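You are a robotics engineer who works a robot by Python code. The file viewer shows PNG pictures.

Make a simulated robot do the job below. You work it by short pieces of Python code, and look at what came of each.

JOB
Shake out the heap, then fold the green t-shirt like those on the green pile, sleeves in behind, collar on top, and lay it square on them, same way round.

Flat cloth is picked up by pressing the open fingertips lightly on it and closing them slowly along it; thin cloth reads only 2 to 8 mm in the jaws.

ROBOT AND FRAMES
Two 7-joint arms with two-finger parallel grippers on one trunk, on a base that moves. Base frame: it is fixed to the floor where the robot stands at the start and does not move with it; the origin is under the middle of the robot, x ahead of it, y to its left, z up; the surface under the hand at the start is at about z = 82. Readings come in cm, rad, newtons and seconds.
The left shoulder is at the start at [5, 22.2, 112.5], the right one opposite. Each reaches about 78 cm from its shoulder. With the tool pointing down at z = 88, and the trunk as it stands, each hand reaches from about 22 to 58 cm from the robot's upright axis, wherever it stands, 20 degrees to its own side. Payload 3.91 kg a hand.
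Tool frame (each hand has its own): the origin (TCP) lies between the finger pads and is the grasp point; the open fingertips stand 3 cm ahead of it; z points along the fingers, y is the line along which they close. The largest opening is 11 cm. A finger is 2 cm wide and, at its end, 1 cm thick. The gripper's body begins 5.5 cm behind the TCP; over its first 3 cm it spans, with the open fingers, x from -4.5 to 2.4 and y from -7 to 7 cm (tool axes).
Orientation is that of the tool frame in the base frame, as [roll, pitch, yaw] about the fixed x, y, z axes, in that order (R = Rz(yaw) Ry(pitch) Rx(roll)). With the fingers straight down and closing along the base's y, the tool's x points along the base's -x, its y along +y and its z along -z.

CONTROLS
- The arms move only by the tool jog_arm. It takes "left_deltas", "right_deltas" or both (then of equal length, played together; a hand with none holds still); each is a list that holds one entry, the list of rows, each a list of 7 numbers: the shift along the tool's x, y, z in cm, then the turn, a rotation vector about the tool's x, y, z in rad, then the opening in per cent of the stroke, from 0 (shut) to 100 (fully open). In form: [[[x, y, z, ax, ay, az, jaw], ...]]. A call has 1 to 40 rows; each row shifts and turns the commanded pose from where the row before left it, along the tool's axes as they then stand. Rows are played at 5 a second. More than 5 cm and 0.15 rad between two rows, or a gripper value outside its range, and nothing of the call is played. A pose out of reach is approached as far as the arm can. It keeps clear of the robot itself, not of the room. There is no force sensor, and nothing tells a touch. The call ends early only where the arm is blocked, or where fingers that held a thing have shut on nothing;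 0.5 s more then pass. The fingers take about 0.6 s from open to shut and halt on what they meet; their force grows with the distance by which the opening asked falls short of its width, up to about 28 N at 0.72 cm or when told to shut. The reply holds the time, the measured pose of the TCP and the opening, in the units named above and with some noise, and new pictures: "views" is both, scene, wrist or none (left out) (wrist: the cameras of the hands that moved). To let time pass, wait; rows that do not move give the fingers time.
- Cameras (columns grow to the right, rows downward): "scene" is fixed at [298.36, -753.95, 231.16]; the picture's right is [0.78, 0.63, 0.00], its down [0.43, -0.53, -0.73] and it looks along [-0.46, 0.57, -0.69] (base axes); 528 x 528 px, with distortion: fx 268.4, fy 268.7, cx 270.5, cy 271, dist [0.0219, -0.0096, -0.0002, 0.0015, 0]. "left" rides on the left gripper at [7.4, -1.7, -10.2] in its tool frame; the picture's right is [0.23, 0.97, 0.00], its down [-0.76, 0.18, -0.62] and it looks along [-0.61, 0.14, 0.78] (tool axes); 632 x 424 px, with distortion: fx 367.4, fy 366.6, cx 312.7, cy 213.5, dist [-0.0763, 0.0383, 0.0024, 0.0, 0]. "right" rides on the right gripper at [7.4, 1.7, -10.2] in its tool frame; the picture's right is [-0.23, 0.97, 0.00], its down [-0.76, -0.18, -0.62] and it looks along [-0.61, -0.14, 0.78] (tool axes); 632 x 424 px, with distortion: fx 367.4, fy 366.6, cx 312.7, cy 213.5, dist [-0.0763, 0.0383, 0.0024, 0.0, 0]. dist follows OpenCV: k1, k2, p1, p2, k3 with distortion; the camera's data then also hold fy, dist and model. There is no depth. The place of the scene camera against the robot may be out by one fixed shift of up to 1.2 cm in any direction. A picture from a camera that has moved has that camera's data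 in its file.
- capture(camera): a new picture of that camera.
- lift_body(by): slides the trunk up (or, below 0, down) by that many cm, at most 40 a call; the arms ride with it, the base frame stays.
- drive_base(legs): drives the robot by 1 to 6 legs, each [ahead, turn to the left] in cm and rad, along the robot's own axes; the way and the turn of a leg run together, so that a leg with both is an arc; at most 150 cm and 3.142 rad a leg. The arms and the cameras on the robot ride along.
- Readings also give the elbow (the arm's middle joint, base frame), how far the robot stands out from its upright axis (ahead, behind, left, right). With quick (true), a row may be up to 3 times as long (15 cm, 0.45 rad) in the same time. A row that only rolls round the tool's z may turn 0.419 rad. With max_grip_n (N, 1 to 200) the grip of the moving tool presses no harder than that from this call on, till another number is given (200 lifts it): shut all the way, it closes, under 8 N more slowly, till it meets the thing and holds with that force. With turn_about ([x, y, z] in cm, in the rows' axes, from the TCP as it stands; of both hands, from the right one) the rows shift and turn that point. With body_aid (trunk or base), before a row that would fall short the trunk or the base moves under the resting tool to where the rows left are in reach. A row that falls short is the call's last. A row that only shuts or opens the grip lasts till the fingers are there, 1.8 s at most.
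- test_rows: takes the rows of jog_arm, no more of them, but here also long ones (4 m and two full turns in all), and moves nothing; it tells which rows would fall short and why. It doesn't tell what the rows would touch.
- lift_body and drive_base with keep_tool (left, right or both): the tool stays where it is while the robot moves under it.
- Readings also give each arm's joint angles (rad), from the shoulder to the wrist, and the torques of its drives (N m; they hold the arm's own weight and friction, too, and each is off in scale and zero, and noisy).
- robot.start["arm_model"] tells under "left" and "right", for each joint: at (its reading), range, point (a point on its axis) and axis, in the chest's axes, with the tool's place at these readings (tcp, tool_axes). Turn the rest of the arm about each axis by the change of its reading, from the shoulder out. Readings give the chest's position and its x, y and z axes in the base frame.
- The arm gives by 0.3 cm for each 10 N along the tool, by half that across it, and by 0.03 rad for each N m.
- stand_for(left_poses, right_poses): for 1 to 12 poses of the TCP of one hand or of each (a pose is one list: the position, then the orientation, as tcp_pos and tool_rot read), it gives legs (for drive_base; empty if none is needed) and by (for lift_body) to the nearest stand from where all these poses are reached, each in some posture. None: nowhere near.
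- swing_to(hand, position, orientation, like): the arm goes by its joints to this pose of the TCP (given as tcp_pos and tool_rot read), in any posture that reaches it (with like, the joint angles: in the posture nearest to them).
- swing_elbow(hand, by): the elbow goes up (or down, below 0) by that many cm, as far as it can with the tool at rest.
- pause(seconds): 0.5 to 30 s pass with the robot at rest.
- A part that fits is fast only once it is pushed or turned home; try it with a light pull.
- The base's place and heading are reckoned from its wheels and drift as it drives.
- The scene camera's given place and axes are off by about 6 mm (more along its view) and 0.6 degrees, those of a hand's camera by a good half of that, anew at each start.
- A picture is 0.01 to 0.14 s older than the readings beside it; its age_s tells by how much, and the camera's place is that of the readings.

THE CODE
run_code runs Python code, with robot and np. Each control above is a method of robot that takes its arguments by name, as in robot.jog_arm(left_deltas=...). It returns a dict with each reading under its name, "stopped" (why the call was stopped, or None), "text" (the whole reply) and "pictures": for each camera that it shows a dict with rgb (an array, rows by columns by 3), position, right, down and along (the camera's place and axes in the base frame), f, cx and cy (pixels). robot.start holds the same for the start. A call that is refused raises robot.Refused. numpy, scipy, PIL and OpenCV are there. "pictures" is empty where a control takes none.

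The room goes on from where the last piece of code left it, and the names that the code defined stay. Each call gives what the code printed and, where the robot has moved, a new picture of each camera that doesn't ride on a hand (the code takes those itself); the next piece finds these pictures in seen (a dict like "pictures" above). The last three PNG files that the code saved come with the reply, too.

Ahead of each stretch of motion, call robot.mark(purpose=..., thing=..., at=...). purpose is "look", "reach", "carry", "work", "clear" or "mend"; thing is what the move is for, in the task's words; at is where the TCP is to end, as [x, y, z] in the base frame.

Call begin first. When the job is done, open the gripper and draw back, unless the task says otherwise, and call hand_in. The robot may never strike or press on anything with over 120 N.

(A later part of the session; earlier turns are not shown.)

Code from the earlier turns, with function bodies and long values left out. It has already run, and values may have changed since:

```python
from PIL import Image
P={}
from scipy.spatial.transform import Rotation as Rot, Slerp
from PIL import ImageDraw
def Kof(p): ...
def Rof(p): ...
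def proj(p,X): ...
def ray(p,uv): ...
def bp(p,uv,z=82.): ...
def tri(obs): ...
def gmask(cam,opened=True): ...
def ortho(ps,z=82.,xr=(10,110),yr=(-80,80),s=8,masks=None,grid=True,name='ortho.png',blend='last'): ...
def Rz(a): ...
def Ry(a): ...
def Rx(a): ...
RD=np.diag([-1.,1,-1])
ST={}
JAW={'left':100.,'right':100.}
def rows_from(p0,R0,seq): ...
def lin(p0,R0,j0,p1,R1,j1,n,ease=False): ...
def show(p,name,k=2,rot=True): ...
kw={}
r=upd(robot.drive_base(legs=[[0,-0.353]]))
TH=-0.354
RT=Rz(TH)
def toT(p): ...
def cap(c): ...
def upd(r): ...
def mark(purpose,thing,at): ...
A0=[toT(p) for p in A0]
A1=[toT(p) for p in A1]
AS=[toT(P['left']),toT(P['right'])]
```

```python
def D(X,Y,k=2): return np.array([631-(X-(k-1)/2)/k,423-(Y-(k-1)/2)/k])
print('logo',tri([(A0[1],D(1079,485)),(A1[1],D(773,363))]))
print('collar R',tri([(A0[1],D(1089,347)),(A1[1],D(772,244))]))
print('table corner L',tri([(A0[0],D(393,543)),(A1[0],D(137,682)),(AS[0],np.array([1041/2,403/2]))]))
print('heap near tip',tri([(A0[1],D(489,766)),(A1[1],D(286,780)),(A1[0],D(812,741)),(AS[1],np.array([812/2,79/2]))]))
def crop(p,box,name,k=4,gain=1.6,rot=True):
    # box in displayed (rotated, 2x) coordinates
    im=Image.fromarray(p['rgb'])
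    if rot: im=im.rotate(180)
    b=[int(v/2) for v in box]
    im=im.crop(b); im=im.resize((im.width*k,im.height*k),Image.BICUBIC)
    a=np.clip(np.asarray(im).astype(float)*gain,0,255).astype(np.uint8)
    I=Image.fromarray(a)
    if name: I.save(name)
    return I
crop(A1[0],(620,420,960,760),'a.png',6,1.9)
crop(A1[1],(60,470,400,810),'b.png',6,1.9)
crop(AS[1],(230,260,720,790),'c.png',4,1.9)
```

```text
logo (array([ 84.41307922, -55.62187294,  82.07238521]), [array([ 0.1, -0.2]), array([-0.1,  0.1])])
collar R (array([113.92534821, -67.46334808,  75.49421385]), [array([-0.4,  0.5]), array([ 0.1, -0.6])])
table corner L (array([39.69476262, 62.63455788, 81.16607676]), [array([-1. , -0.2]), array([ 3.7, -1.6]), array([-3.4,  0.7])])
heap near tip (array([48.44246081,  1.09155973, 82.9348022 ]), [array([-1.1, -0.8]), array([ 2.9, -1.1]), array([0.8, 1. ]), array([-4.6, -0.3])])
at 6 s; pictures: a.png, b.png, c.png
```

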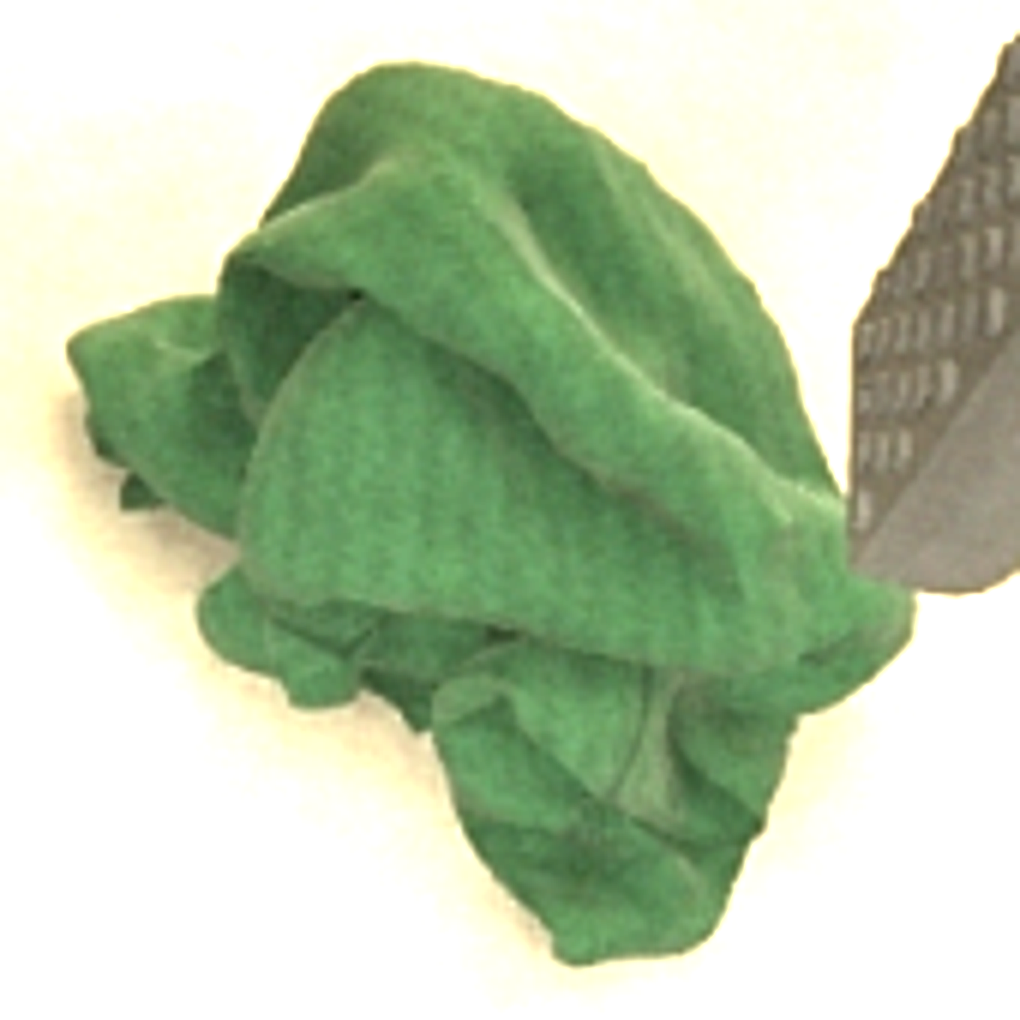

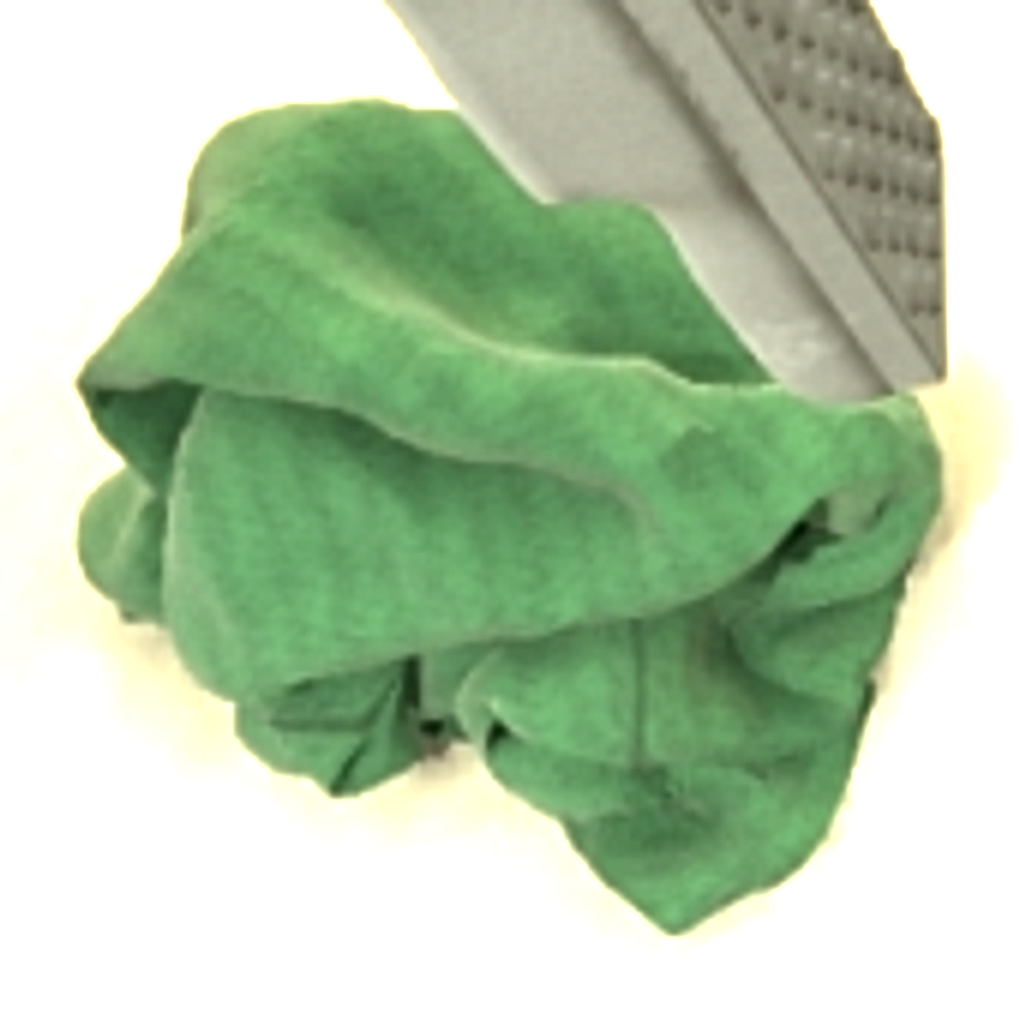

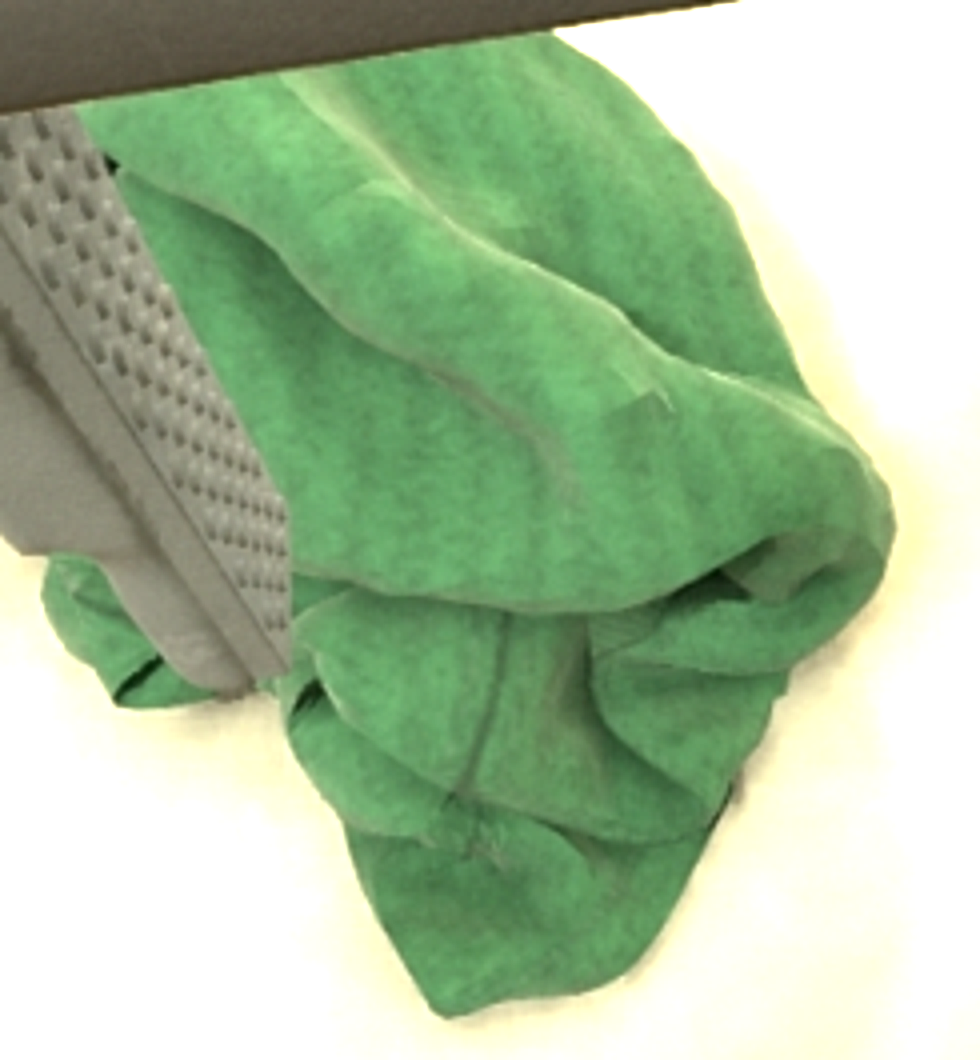

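```python
def pose6(p,R): return [float(v) for v in RT@np.asarray(p,float)]+[float(v) for v in Rot.from_matrix(RT@R).as_euler('xyz')]
def tool(yaw=0,tilt=0,roll=0): # tilt>0: fingers lean forward (along heading yaw)
    return Rz(yaw)@Ry(-tilt)@Rx(roll)@RD
for u in (60,70,80,90,100):
  for t in (0,0.7):
    r=robot.stand_for(left_poses=[pose6([u,15,85],tool(0,t))],right_poses=[pose6([u,-15,85],tool(0,t))])
    print(u,t,r['text'].replace('\n',' | '))
for nm,p,uv in [('A0L cornerL',A0[0],D(393,543)),('A1L cornerL',A1[0],D(137,682)),('A1L edge',A1[0],D(760,843)),('A0L edge',A0[0],D(850,845)),('A1R cornerR',A1[1],D(1149,660)),('A1R edge',A1[1],D(500,843)),('A0R farR',A0[1],D(1170,308)),('A0R far',A0[1],D(600,262))]:
    print(nm,bp(p,uv,82).round(1))
```

```text
60 0 legs: [[15.0, 0.0]] | by: 0.0
60 0.7 legs: [] | by: -10.0
70 0 legs: [[22.5, 0.0]] | by: -10.0
70 0.7 legs: [[15.0, 0.0]] | by: 0.0
80 0 legs: [[30.0, 0.0]] | by: -30.0
80 0.7 legs: [[22.5, 0.0]] | by: -10.0
90 0 legs: None | by: None
90 0.7 legs: [[30.0, 0.0]] | by: -30.0
100 0 legs: None | by: None
100 0.7 legs: [[30.0, 0.0]] | by: -30.0
A0L cornerL [39.4 62.3 82. ]
A1L cornerL [40.  61.5 82. ]
A1L edge [39.7  4.2 82. ]
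A0L edge [39.4 11.9 82. ]
A1R cornerR [ 40.  -76.9  82. ]
A1R edge [ 40.  -16.1  82. ]
A0R farR [115.8 -75.7  82. ]
A0R far [115.2   2.3  82. ]
at 6 s; pictures: scene
```

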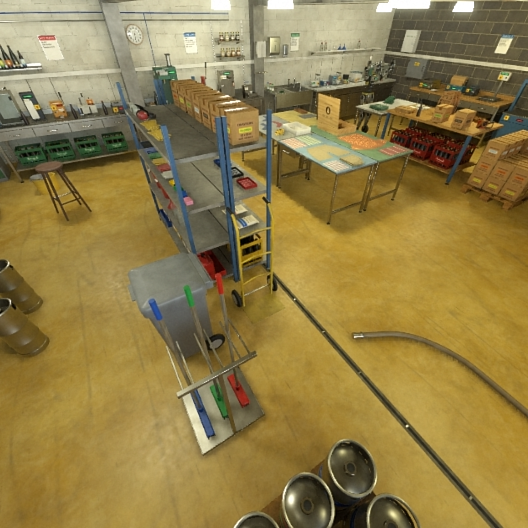

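```python
for p in ([0,100,100],[-100,0,100],[30,-130,100],[84,0,85],[86,0,85],[88,0,85],[100,-54,90],[90,-54,90]):
    r=robot.stand_for(right_poses=[pose6(p,tool(0,0))])
    print(p,r['text'].replace('\n',' | '))
S=[cap('scene') for i in range(12)]
avg=np.mean([s['rgb'].astype(float) for s in S],0)
im=Image.fromarray(np.clip(255*(avg/255)**0.7,0,255).astype(np.uint8)).crop((335,60,415,150)).resize((960,1080),Image.BICUBIC)
d=ImageDraw.Draw(im)
def sp(X): 
    uv=proj(S[0],np.array(X,float)); return ((uv[0]+.5-335)*12,(uv[1]+.5-60)*12)
d.line([sp([0,0,0]),sp([0,0,130])],fill='red')
for z in (0,40,60,82,100,123): d.line([sp([-30,0,z]),sp([40,0,z])],fill='cyan')
d.line([sp([40,62,82]),sp([40,-77,82]),sp([116,-77,82])],fill='magenta')
im.save('a.png')
```

```text
[0, 100, 100] legs: [[0.0, 1.391], [83.85, 0.0], [0.0, -1.391]] | by: 0.0
[-100, 0, 100] legs: [[0.0, -0.244], [-61.85, 0.0], [0.0, 0.244]] | by: 0.0
[30, -130, 100] legs: [[0.0, -1.461], [67.92, 0.0], [0.0, 1.461]] | by: 0.0
[84, 0, 85] legs: [[0.0, 0.244], [30.92, 0.0], [0.0, 0.017]] | by: -30.0
[86, 0, 85] legs: [[0.0, 0.464], [33.54, 0.0], [0.0, -0.202]] | by: -30.0
[88, 0, 85] legs: [[0.0, 0.244], [30.92, 0.0], [0.0, 0.279]] | by: -30.0
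[100, -54, 90] legs: [[0.0, -0.895], [48.02, 0.0], [0.0, 1.943]] | by: -30.0
[90, -54, 90] legs: [[0.0, -0.785], [42.43, 0.0], [0.0, 1.309]] | by: -30.0
at 6 s; pictures: scene, a.png
```

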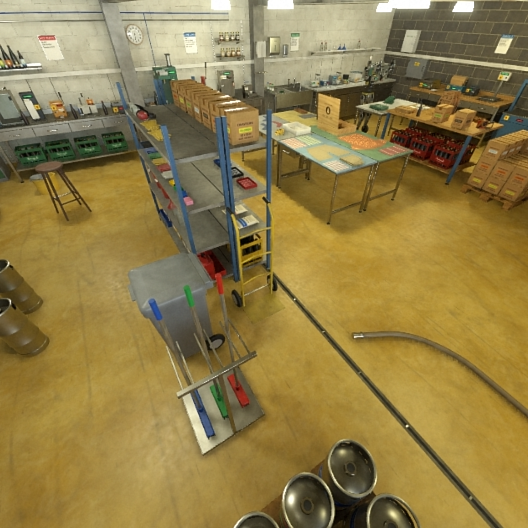

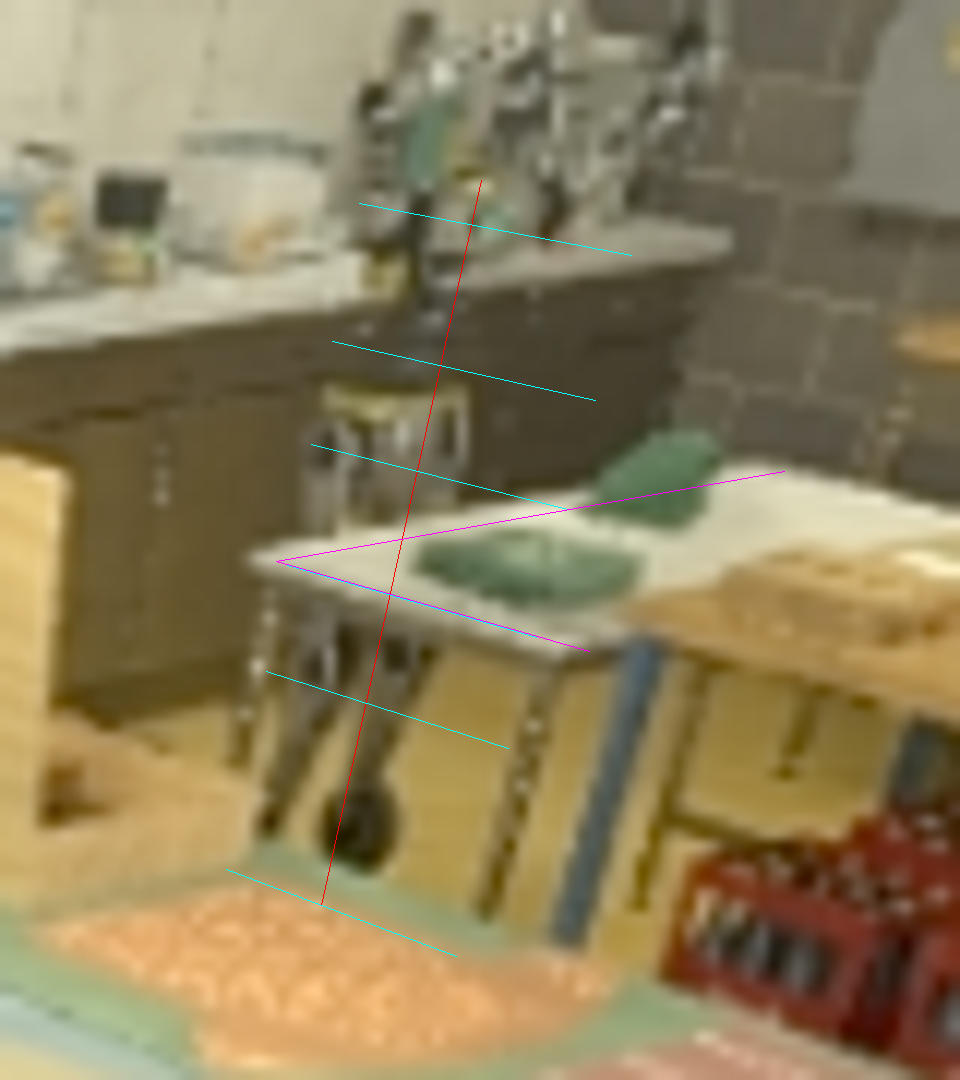

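```python
def C(box,X,Y,k): # pixel in a crop() picture -> raw pixel
    b=[int(v/2) for v in box]
    return np.array([631-(b[0]+(X+.5)/k-.5),423-(b[1]+(Y+.5)/k-.5)])
ba=(620,420,960,760);bb=(60,470,400,810)
for nm,a,b in [('near tip',(570,962),(675,932)),('junction',(605,805),(640,765)),('seam top',(648,670),(636,622)),('fold apex',(228,262),(82,382)),('mid lobe',(305,705),(340,795)),('left lobe',(130,505),(128,618)),('dimple',(785,520),(700,435))]:
    X,e=tri([(A1[0],C(ba,*a,6)),(A1[1],C(bb,*b,6))]); print(nm,X.round(1),e)
o=ortho([A1[0]],z=85,xr=(40,85),yr=(-15,30),s=20,name='a.png')
```

```text
near tip [48.6  1.  82.2] [array([-0. ,  0.6]), array([-0. , -0.6])]
junction [52.3  0.9 85.3] [array([-0.1,  1. ]), array([-0.1, -1. ])]
seam top [55.7  0.3 87.5] [array([-0.1,  0.7]), array([-0.1, -0.7])]
fold apex [64.  14.2 92.1] [array([-0.2,  1.4]), array([-0.2, -1.5])]
mid lobe [53.8  9.7 84.3] [array([-0.1,  0.5]), array([-0. , -0.6])]
left lobe [59.5 16.  85.1] [array([-0.9,  4. ]), array([-0.1, -4.5])]
dimple [59.3 -2.6 90.9] [array([-0. ,  0.2]), array([-0. , -0.2])]
at 6 s; pictures: a.png
```

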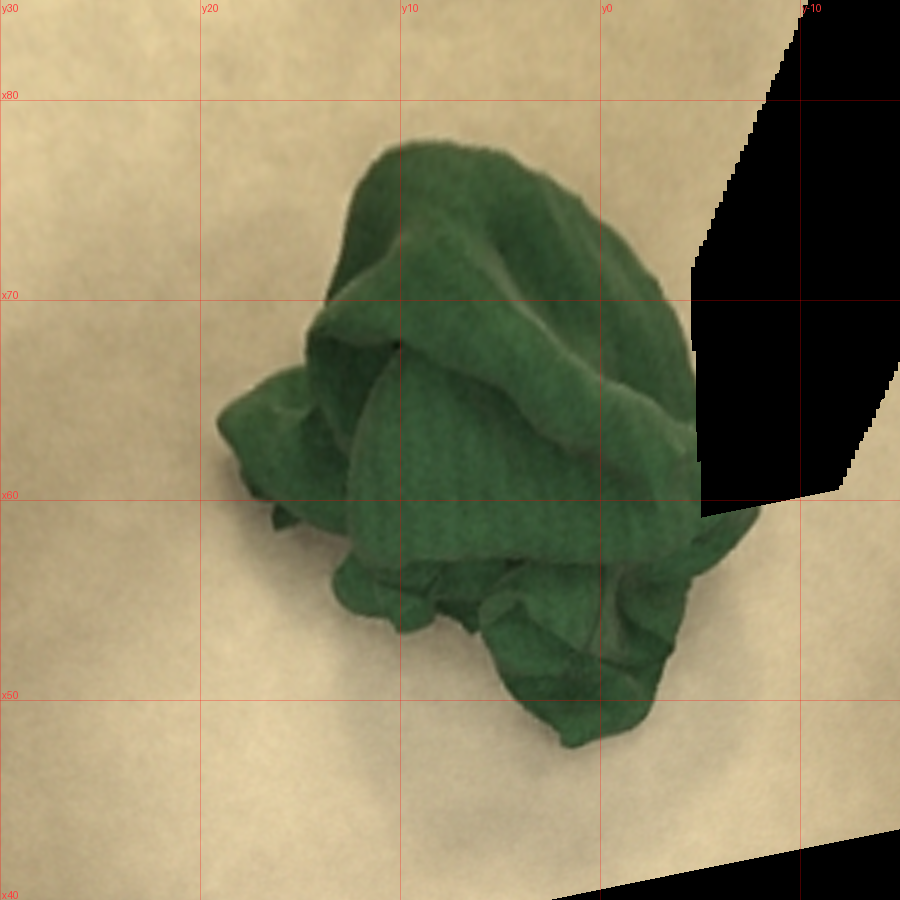

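```python
def path(h,wps,ns,ease=True):
    p,R=ST[h]; j=JAW[h]; seq=[]
    for w,n in zip(wps,ns):
        q=p if w[0] is None else np.asarray(w[0],float); S=R if w[1] is None else w[1]; k=j if w[2] is None else w[2]
        seq+=lin(p,R,j,q,S,k,n,ease=ease and len(wps)==1)
        p,R,j=q,S,k
    return seq
def nrows(W,v,w):
    m=len(next(iter(W.values()))); ns=[]
    cur={h:ST[h] for h in W}
    for i in range(m):
        n=1; vi=v[i] if np.ndim(v) else v
        for h in W:
            p,R=cur[h]; a=W[h][i]
            q=p if a[0] is None else np.asarray(a[0],float); S=R if a[1] is None else a[1]
            f=1.25 if m==1 else 1
            n=max(n,int(np.ceil(f*np.linalg.norm(q-p)/vi)),int(np.ceil(f*Rot.from_matrix(R.T@S).magnitude()/w)))
            cur[h]=(q,S)
        ns.append(n)
    return ns
def status():
    r=ST['r']
    for h in('left','right'):
        p,R=ST[h]
        print(h,p.round(2),'z',R[:,2].round(2),'y',R[:,1].round(2),'open',r[h+'_opening'],'q',np.round(r[h+'_joint angles'],2),'elb',(RT.T@np.array(r[h+'_elbow'])).round(0))
    b=r['robot x, y, heading']; print('base',(RT.T@np.array([b[0],b[1],0]))[:2].round(1),round(b[2]-TH,3),'chest z',r['chest position'][2],'out',r['stands out'],'t',r['clock'],'stopped',r['stopped'])
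def play(SEQ,test=False,quiet=False,**kw):
    rows={h:rows_from(*ST[h],SEQ[h]) for h in SEQ}
    n=len(next(iter(rows.values())))
    if test:
        if n>40:
            idx=np.unique(np.linspace(0,n-1,40).round().astype(int))
            rows={h:rows_from(*ST[h],[SEQ[h][i] for i in idx]) for h in SEQ}
        t=robot.test_rows(**{h+'_deltas':[rows[h]] for h in rows})['text']
        if not quiet: print(n,'rows:',t)
        return t
    for i in range(0,n,40):
        r=upd(robot.jog_arm(**{h+'_deltas':[rows[h][i:i+40]] for h in rows},**kw))
        if r['stopped']: print('STOPPED',r['text']); break
    for h in SEQ:
        JAW[h]=SEQ[h][-1][2]
        e=np.linalg.norm(ST[h][0]-SEQ[h][-1][0])
        if e>0.5: print('off target',h,round(e,2)); 
    if not quiet: status()
    return r
def move(L=None,R=None,v=4.5,w=0.14,ns=None,test=False,quiet=False,**kw):
    W={h:x for h,x in(('left',L),('right',R)) if x is not None}
    if ns is None: ns=nrows(W,v,w)
    return play({h:path(h,W[h],ns) for h in W},test=test,quiet=quiet,**kw)
Lw=[([47,26,112],tool(-0.3),100)];Rw=[([45,-2,101],tool(0),70)]
t=move(L=Lw,R=Rw,test=True)
if 'every row' in t:
    mark('reach','green t-shirt (near lobe of the heap)',[50,0,86])
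    move(L=Lw,R=Rw)
    B=[cap('left'),cap('right')]
    crop(B[0],(0,0,1264,848),'l.png',2,1.5);crop(B[1],(0,0,1264,848),'r.png',2,1.5)
```

```text
13 rows: every row is in reach
left [ 47.02  26.01 112.03] z [-0.  0. -1.] y [ 0.3   0.96 -0.  ] open 11.0 q [ 2.05  0.87 -1.98  1.65 -1.27  1.52 -2.72] elb [ 24.  43. 132.]
right [ 45.05  -1.99 101.03] z [-0. -0. -1.] y [-0.  1. -0.] open 7.6 q [ 1.92  0.13 -2.16  1.51 -1.13  1.09 -1.99] elb [ 33. -25. 133.]
base [-0.3  0.1] -0.015 chest z 123.43 out [52.0, 29.0, 51.0, 31.0] t 8.7 stopped None
at 9 s; pictures: scene, l.png, r.png
```

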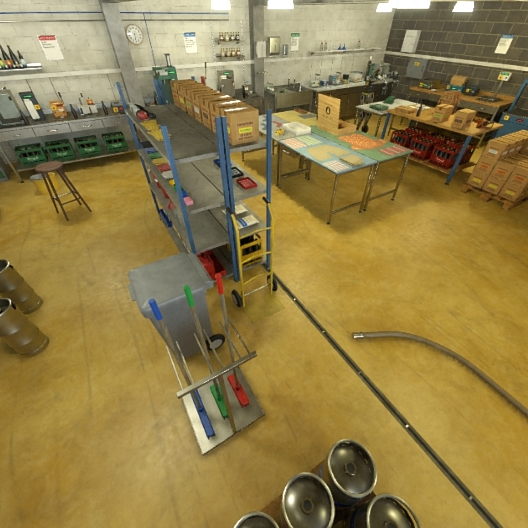

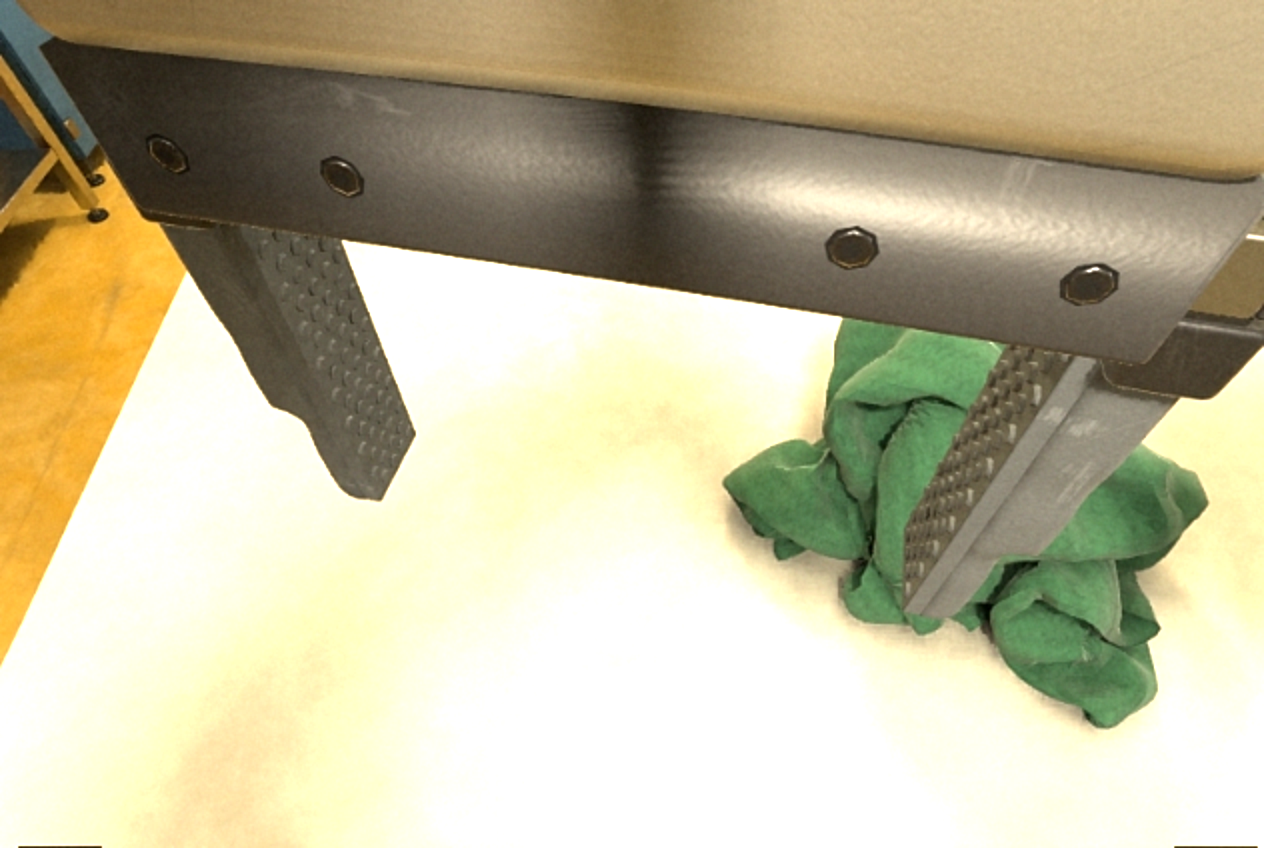

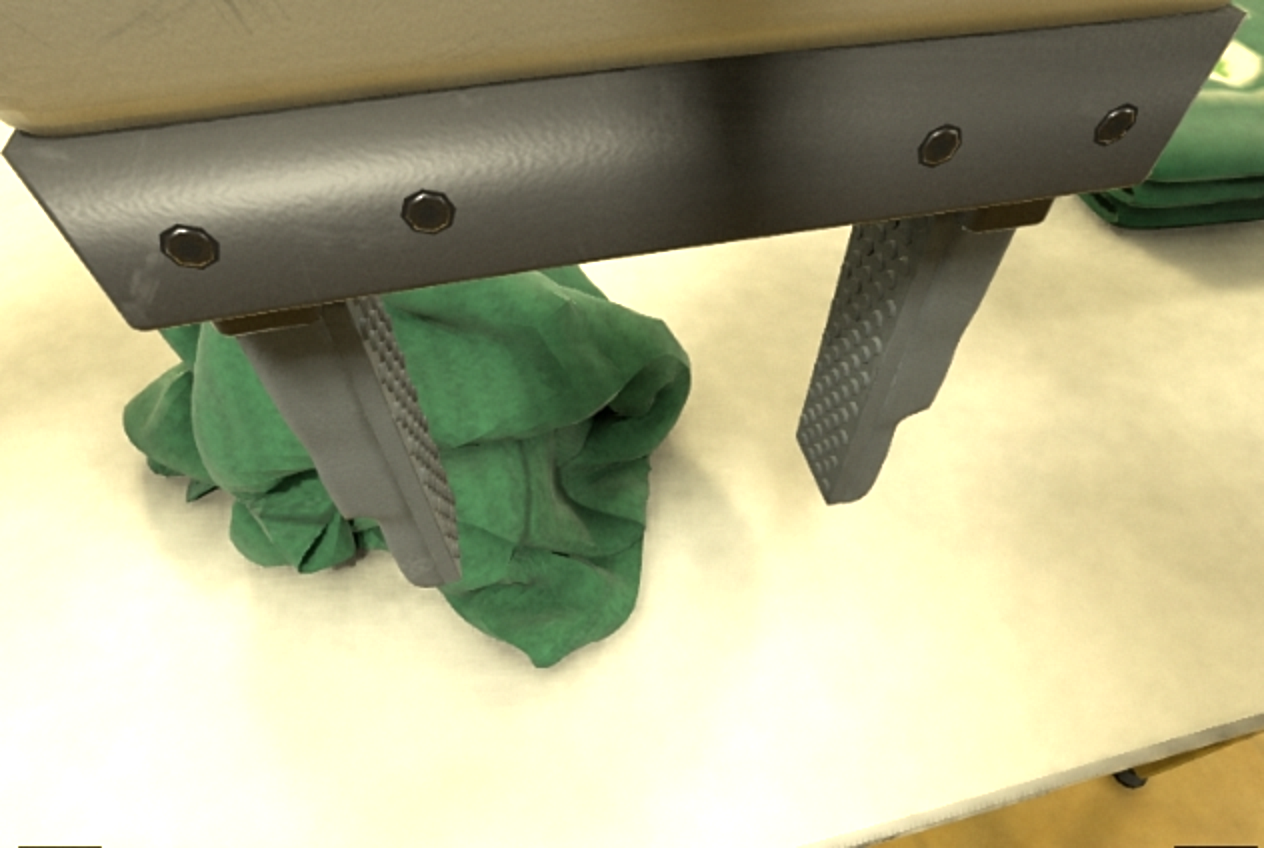

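```python
status()
def avgcap(c,n=4):
    ps=[cap(c) for i in range(n)]; p=dict(ps[-1])
    p['rgb']=np.mean([q['rgb'].astype(float) for q in ps],0).round().astype(np.uint8)
    for k in('position','right','down','along'): p[k]=np.mean([q[k] for q in ps],0)
    return p
B=[avgcap('left'),avgcap('right')]
crop(B[0],(700,380,1220,760),'a.png',5,2.0);crop(B[1],(100,300,720,690),'b.png',4,2.0)
print('tip',tri([(B[0],D(1104,726)),(B[1],D(543,666))]))
print('left lobe spike',tri([(B[0],D(778,559)),(B[1],D(190,501))]))
# table front edge from two views
for z in (81,81.5,82,82.5):
    print(z,bp(B[1],D(1260,715),z).round(2),bp(B[1],D(850,843),z).round(2),bp(A1[1],D(1149,660),z).round(2),bp(A1[1],D(500,843),z).round(2))
```

```text
left [ 47.02  26.01 112.03] z [-0.  0. -1.] y [ 0.3   0.96 -0.  ] open 11.0 q [ 2.05  0.87 -1.98  1.65 -1.27  1.52 -2.72] elb [ 24.  43. 132.]
right [ 45.05  -1.99 101.03] z [-0. -0. -1.] y [-0.  1. -0.] open 7.6 q [ 1.92  0.13 -2.16  1.51 -1.13  1.09 -1.99] elb [ 33. -25. 133.]
base [-0.3  0.1] -0.015 chest z 123.43 out [52.0, 29.0, 51.0, 31.0] t 8.7 stopped None
tip (array([48.36961929,  1.0167911 , 82.56331785]), [array([0.1, 1. ]), array([ 0. , -1.3])])
left lobe spike (array([59.98899339, 16.34891615, 81.93755117]), [array([-0.2,  1.1]), array([ 0.2, -1.4])])
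81 [ 40.16 -27.04  81.  ] [39.89 -8.85 81.  ] [ 40.21 -77.67  81.  ] [ 40.14 -15.98  81.  ]
81.5 [ 40.12 -26.6   81.5 ] [39.85 -8.7  81.5 ] [ 40.13 -77.27  81.5 ] [ 40.05 -16.04  81.5 ]
82 [ 40.08 -26.15  82.  ] [39.82 -8.56 82.  ] [ 40.04 -76.88  82.  ] [ 39.97 -16.1   82.  ]
82.5 [ 40.04 -25.71  82.5 ] [39.78 -8.42 82.5 ] [ 39.95 -76.48  82.5 ] [ 39.88 -16.17  82.5 ]
at 9 s; pictures: a.png, b.png
```

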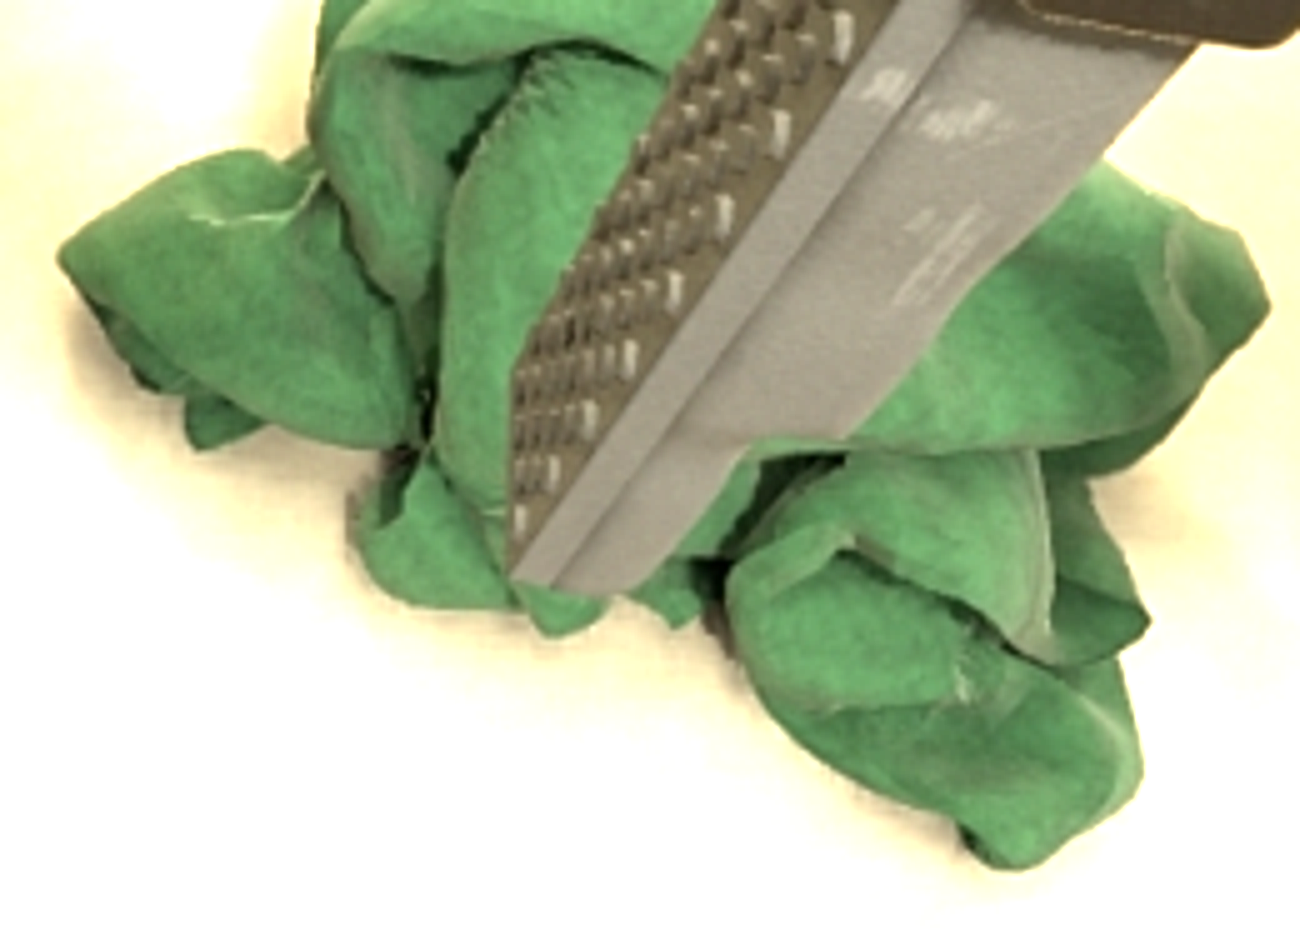

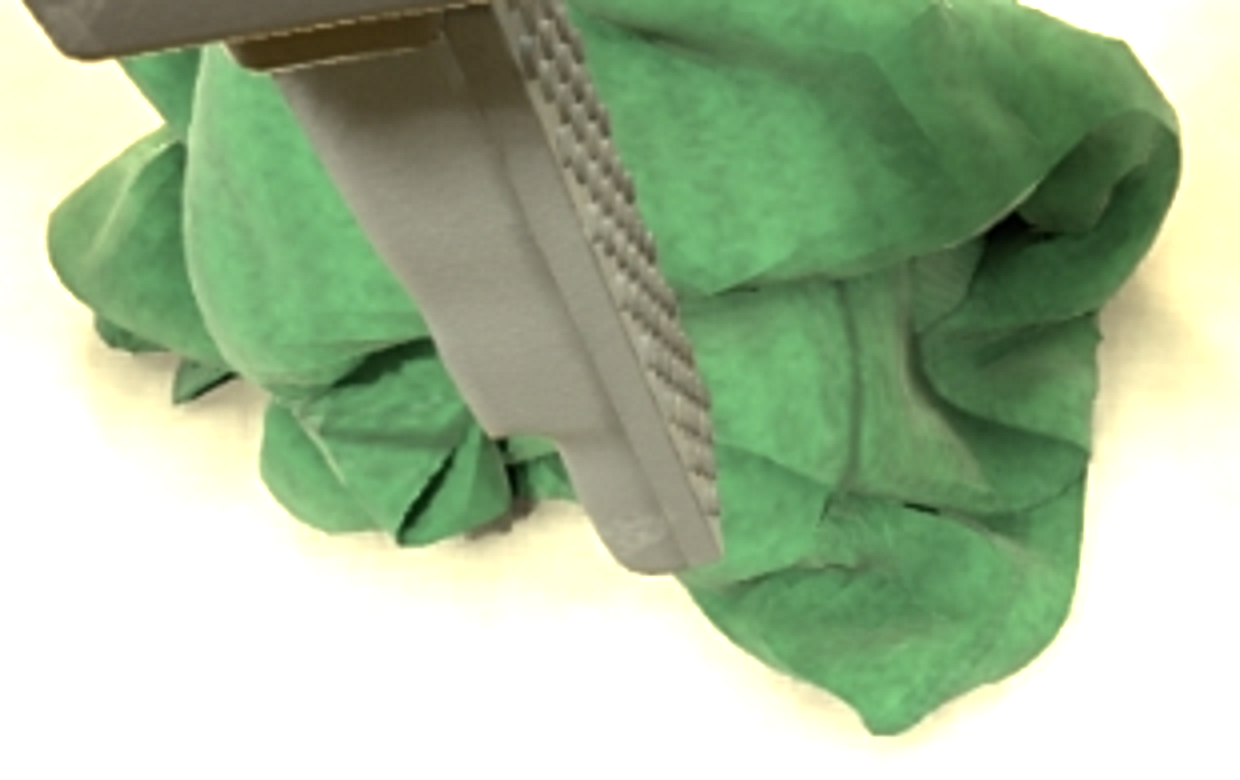

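```python
def tq(h): return np.array(ST['r'][h+'_joint torques'])
mark('reach','green t-shirt (shoulder by the collar)',[50.6,0.7,85.4])
move(R=[([50.2,0.5,93],tool(0),58),([50.6,0.7,87.5],None,55),([50.6,0.7,85.4],None,55)],ns=[3,2,2])
print(tq('right'))
move(R=[(None,None,0)],ns=[5])
print(tq('right'))
mark('work','green t-shirt (lift out of the heap)',[48,-4,160])
move(R=[([50.6,0.5,100],None,0)],v=4)
Cc=[cap('left'),cap('right')]
crop(Cc[0],(0,0,1264,848),'l.png',2,1.5);crop(Cc[1],(0,0,1264,848),'r.png',2,1.5)
```

```text
left [ 47.04  26.05 112.03] z [-0.  0. -1.] y [0.29 0.96 0.  ] open 11.0 q [ 2.05  0.87 -1.98  1.65 -1.27  1.51 -2.72] elb [ 24.  44. 132.]
right [50.67  0.64 85.47] z [ 0.01  0.   -1.  ] y [0.01 1.   0.  ] open 6.0 q [ 1.45 -0.1  -2.2   0.88 -1.25  1.02 -2.22] elb [ 34. -18. 119.]
base [-0.3  0.1] -0.015 chest z 123.55 out [55.0, 29.0, 51.0, 29.0] t 10.5 stopped None
[13.55 -0.81  3.55 -1.54  0.07 -0.2   0.11]
left [ 47.03  26.05 112.04] z [-0.  0. -1.] y [0.29 0.96 0.  ] open 11.0 q [ 2.05  0.87 -1.98  1.65 -1.27  1.51 -2.72] elb [ 24.  44. 132.]
right [50.62  0.69 85.48] z [ 0.01  0.   -1.  ] y [0.01 1.   0.  ] open 0.51 q [ 1.46 -0.1  -2.2   0.89 -1.25  1.01 -2.21] elb [ 34. -18. 119.]
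base [-0.3  0.1] -0.015 chest z 123.54 out [55.0, 29.0, 51.0, 29.0] t 12.6 stopped None
[13.71 -0.24  3.64 -1.86  0.11 -0.1   0.16]
left [ 47.04  26.05 112.03] z [-0.  0. -1.] y [0.29 0.96 0.  ] open 11.0 q [ 2.05  0.87 -1.98  1.65 -1.27  1.51 -2.72] elb [ 24.  44. 132.]
right [50.68  0.56 99.96] z [ 0.01  0.   -1.  ] y [0.01 1.   0.  ] open 0.51 q [ 1.76  0.02 -2.07  1.15 -1.18  1.21 -2.14] elb [ 34. -21. 128.]
base [-0.3  0.1] -0.015 chest z 123.54 out [55.0, 29.0, 51.0, 29.0] t 14.3 stopped None
at 15 s; pictures: scene, l.png, r.png
```

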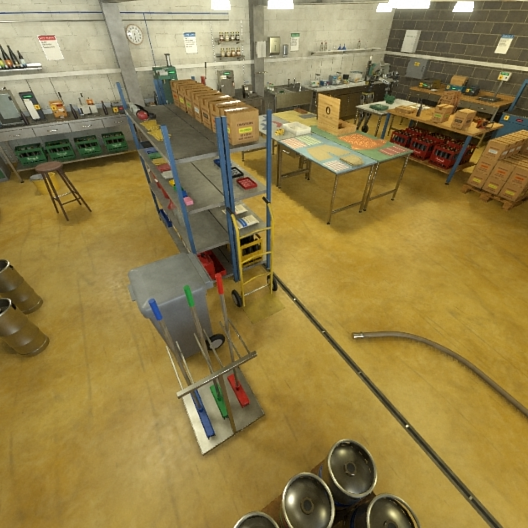

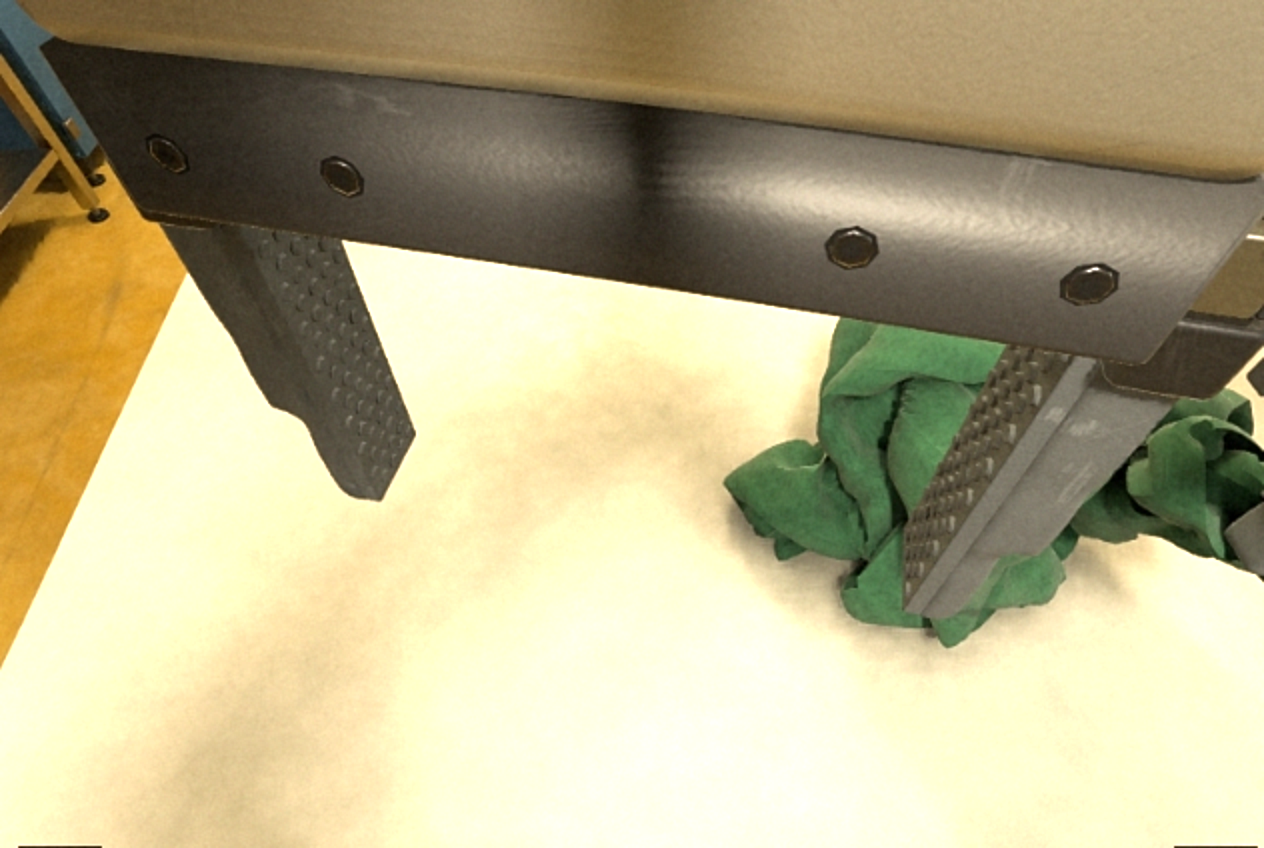

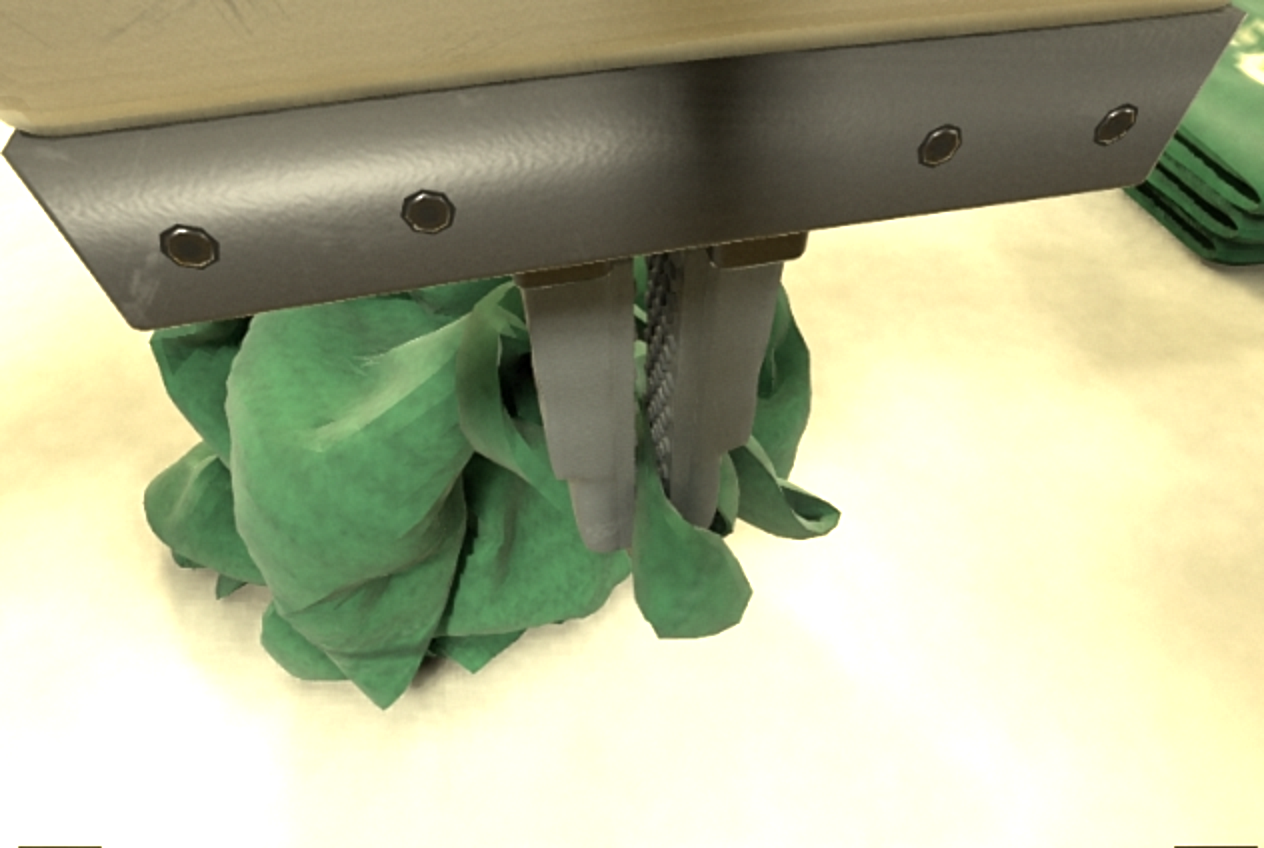

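```python
Rw=[([52,-1,125],tool(0,0.3),0),([54,-4,164],tool(0.1,1.1),0)]
Lw=[([40,32,120],tool(-0.5,0.5),100),([33,33,135],tool(-0.75,1.05),100)]
t=move(L=Lw,R=Rw,test=True)
if 'every row' in t:
    move(L=Lw,R=Rw)
    robot.pause(seconds=1)
    Cc=[cap('left'),cap('right')]
    crop(Cc[0],(0,0,1264,848),'l.png',2,1.5);crop(Cc[1],(0,0,1264,848),'r.png',2,1.5)
```

```text
15 rows: right hand would fall short: row 14, 15 (row 14: the arm is stretched; short by 1.8 cm and 0.035 rad; no clear posture reaches the last pose from here; it does with the base 20.0 cm ahead and 0.0 to the left; it does with the tool turned by [0.07, -0.401, 0.332] rad about the base axes; with body_aid the robot looks for a place from which the rows are in reach)
at 18 s; pictures: scene
```

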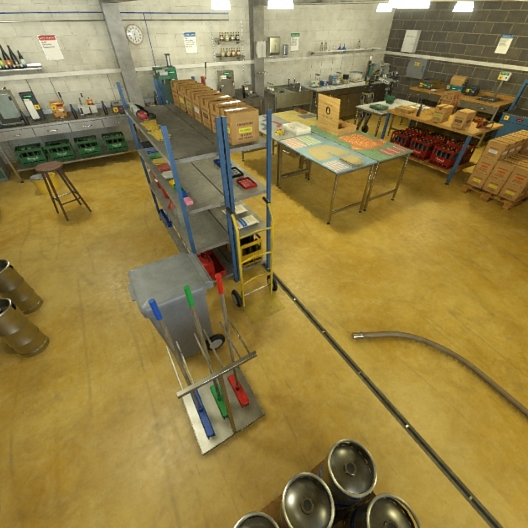

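```python
Rw=[([52,-1,125],tool(0,0.4),0),([53,-5,165],tool(0.25,1.4),0)]
t=move(L=Lw,R=Rw,test=True)
if 'every row' in t:
    move(L=Lw,R=Rw)
    robot.pause(seconds=1)
    Cc=[cap('left'),cap('right')]
    crop(Cc[0],(0,0,1264,848),'l.png',2,1.5);crop(Cc[1],(0,0,1264,848),'r.png',2,1.5)
```

```text
15 rows: every row is in reach
left [ 32.84  32.99 134.96] z [ 0.64 -0.59 -0.49] y [0.68 0.73 0.  ] open 11.0 q [ 0.97  0.94  0.45  2.04 -1.33  2.01 -3.01] elb [ 20.  47. 116.]
right [ 53.17  -5.06 164.96] z [ 0.96  0.24 -0.17] y [-0.25  0.97 -0.  ] open 0.49 q [ 2.62  0.16 -1.75  0.81 -1.44  1.01 -2.59] elb [ 20. -25. 149.]
base [-0.3  0.1] -0.015 chest z 123.52 out [57.0, 29.0, 53.0, 32.0] t 23.3 stopped None
at 26 s; pictures: scene, l.png, r.png
```

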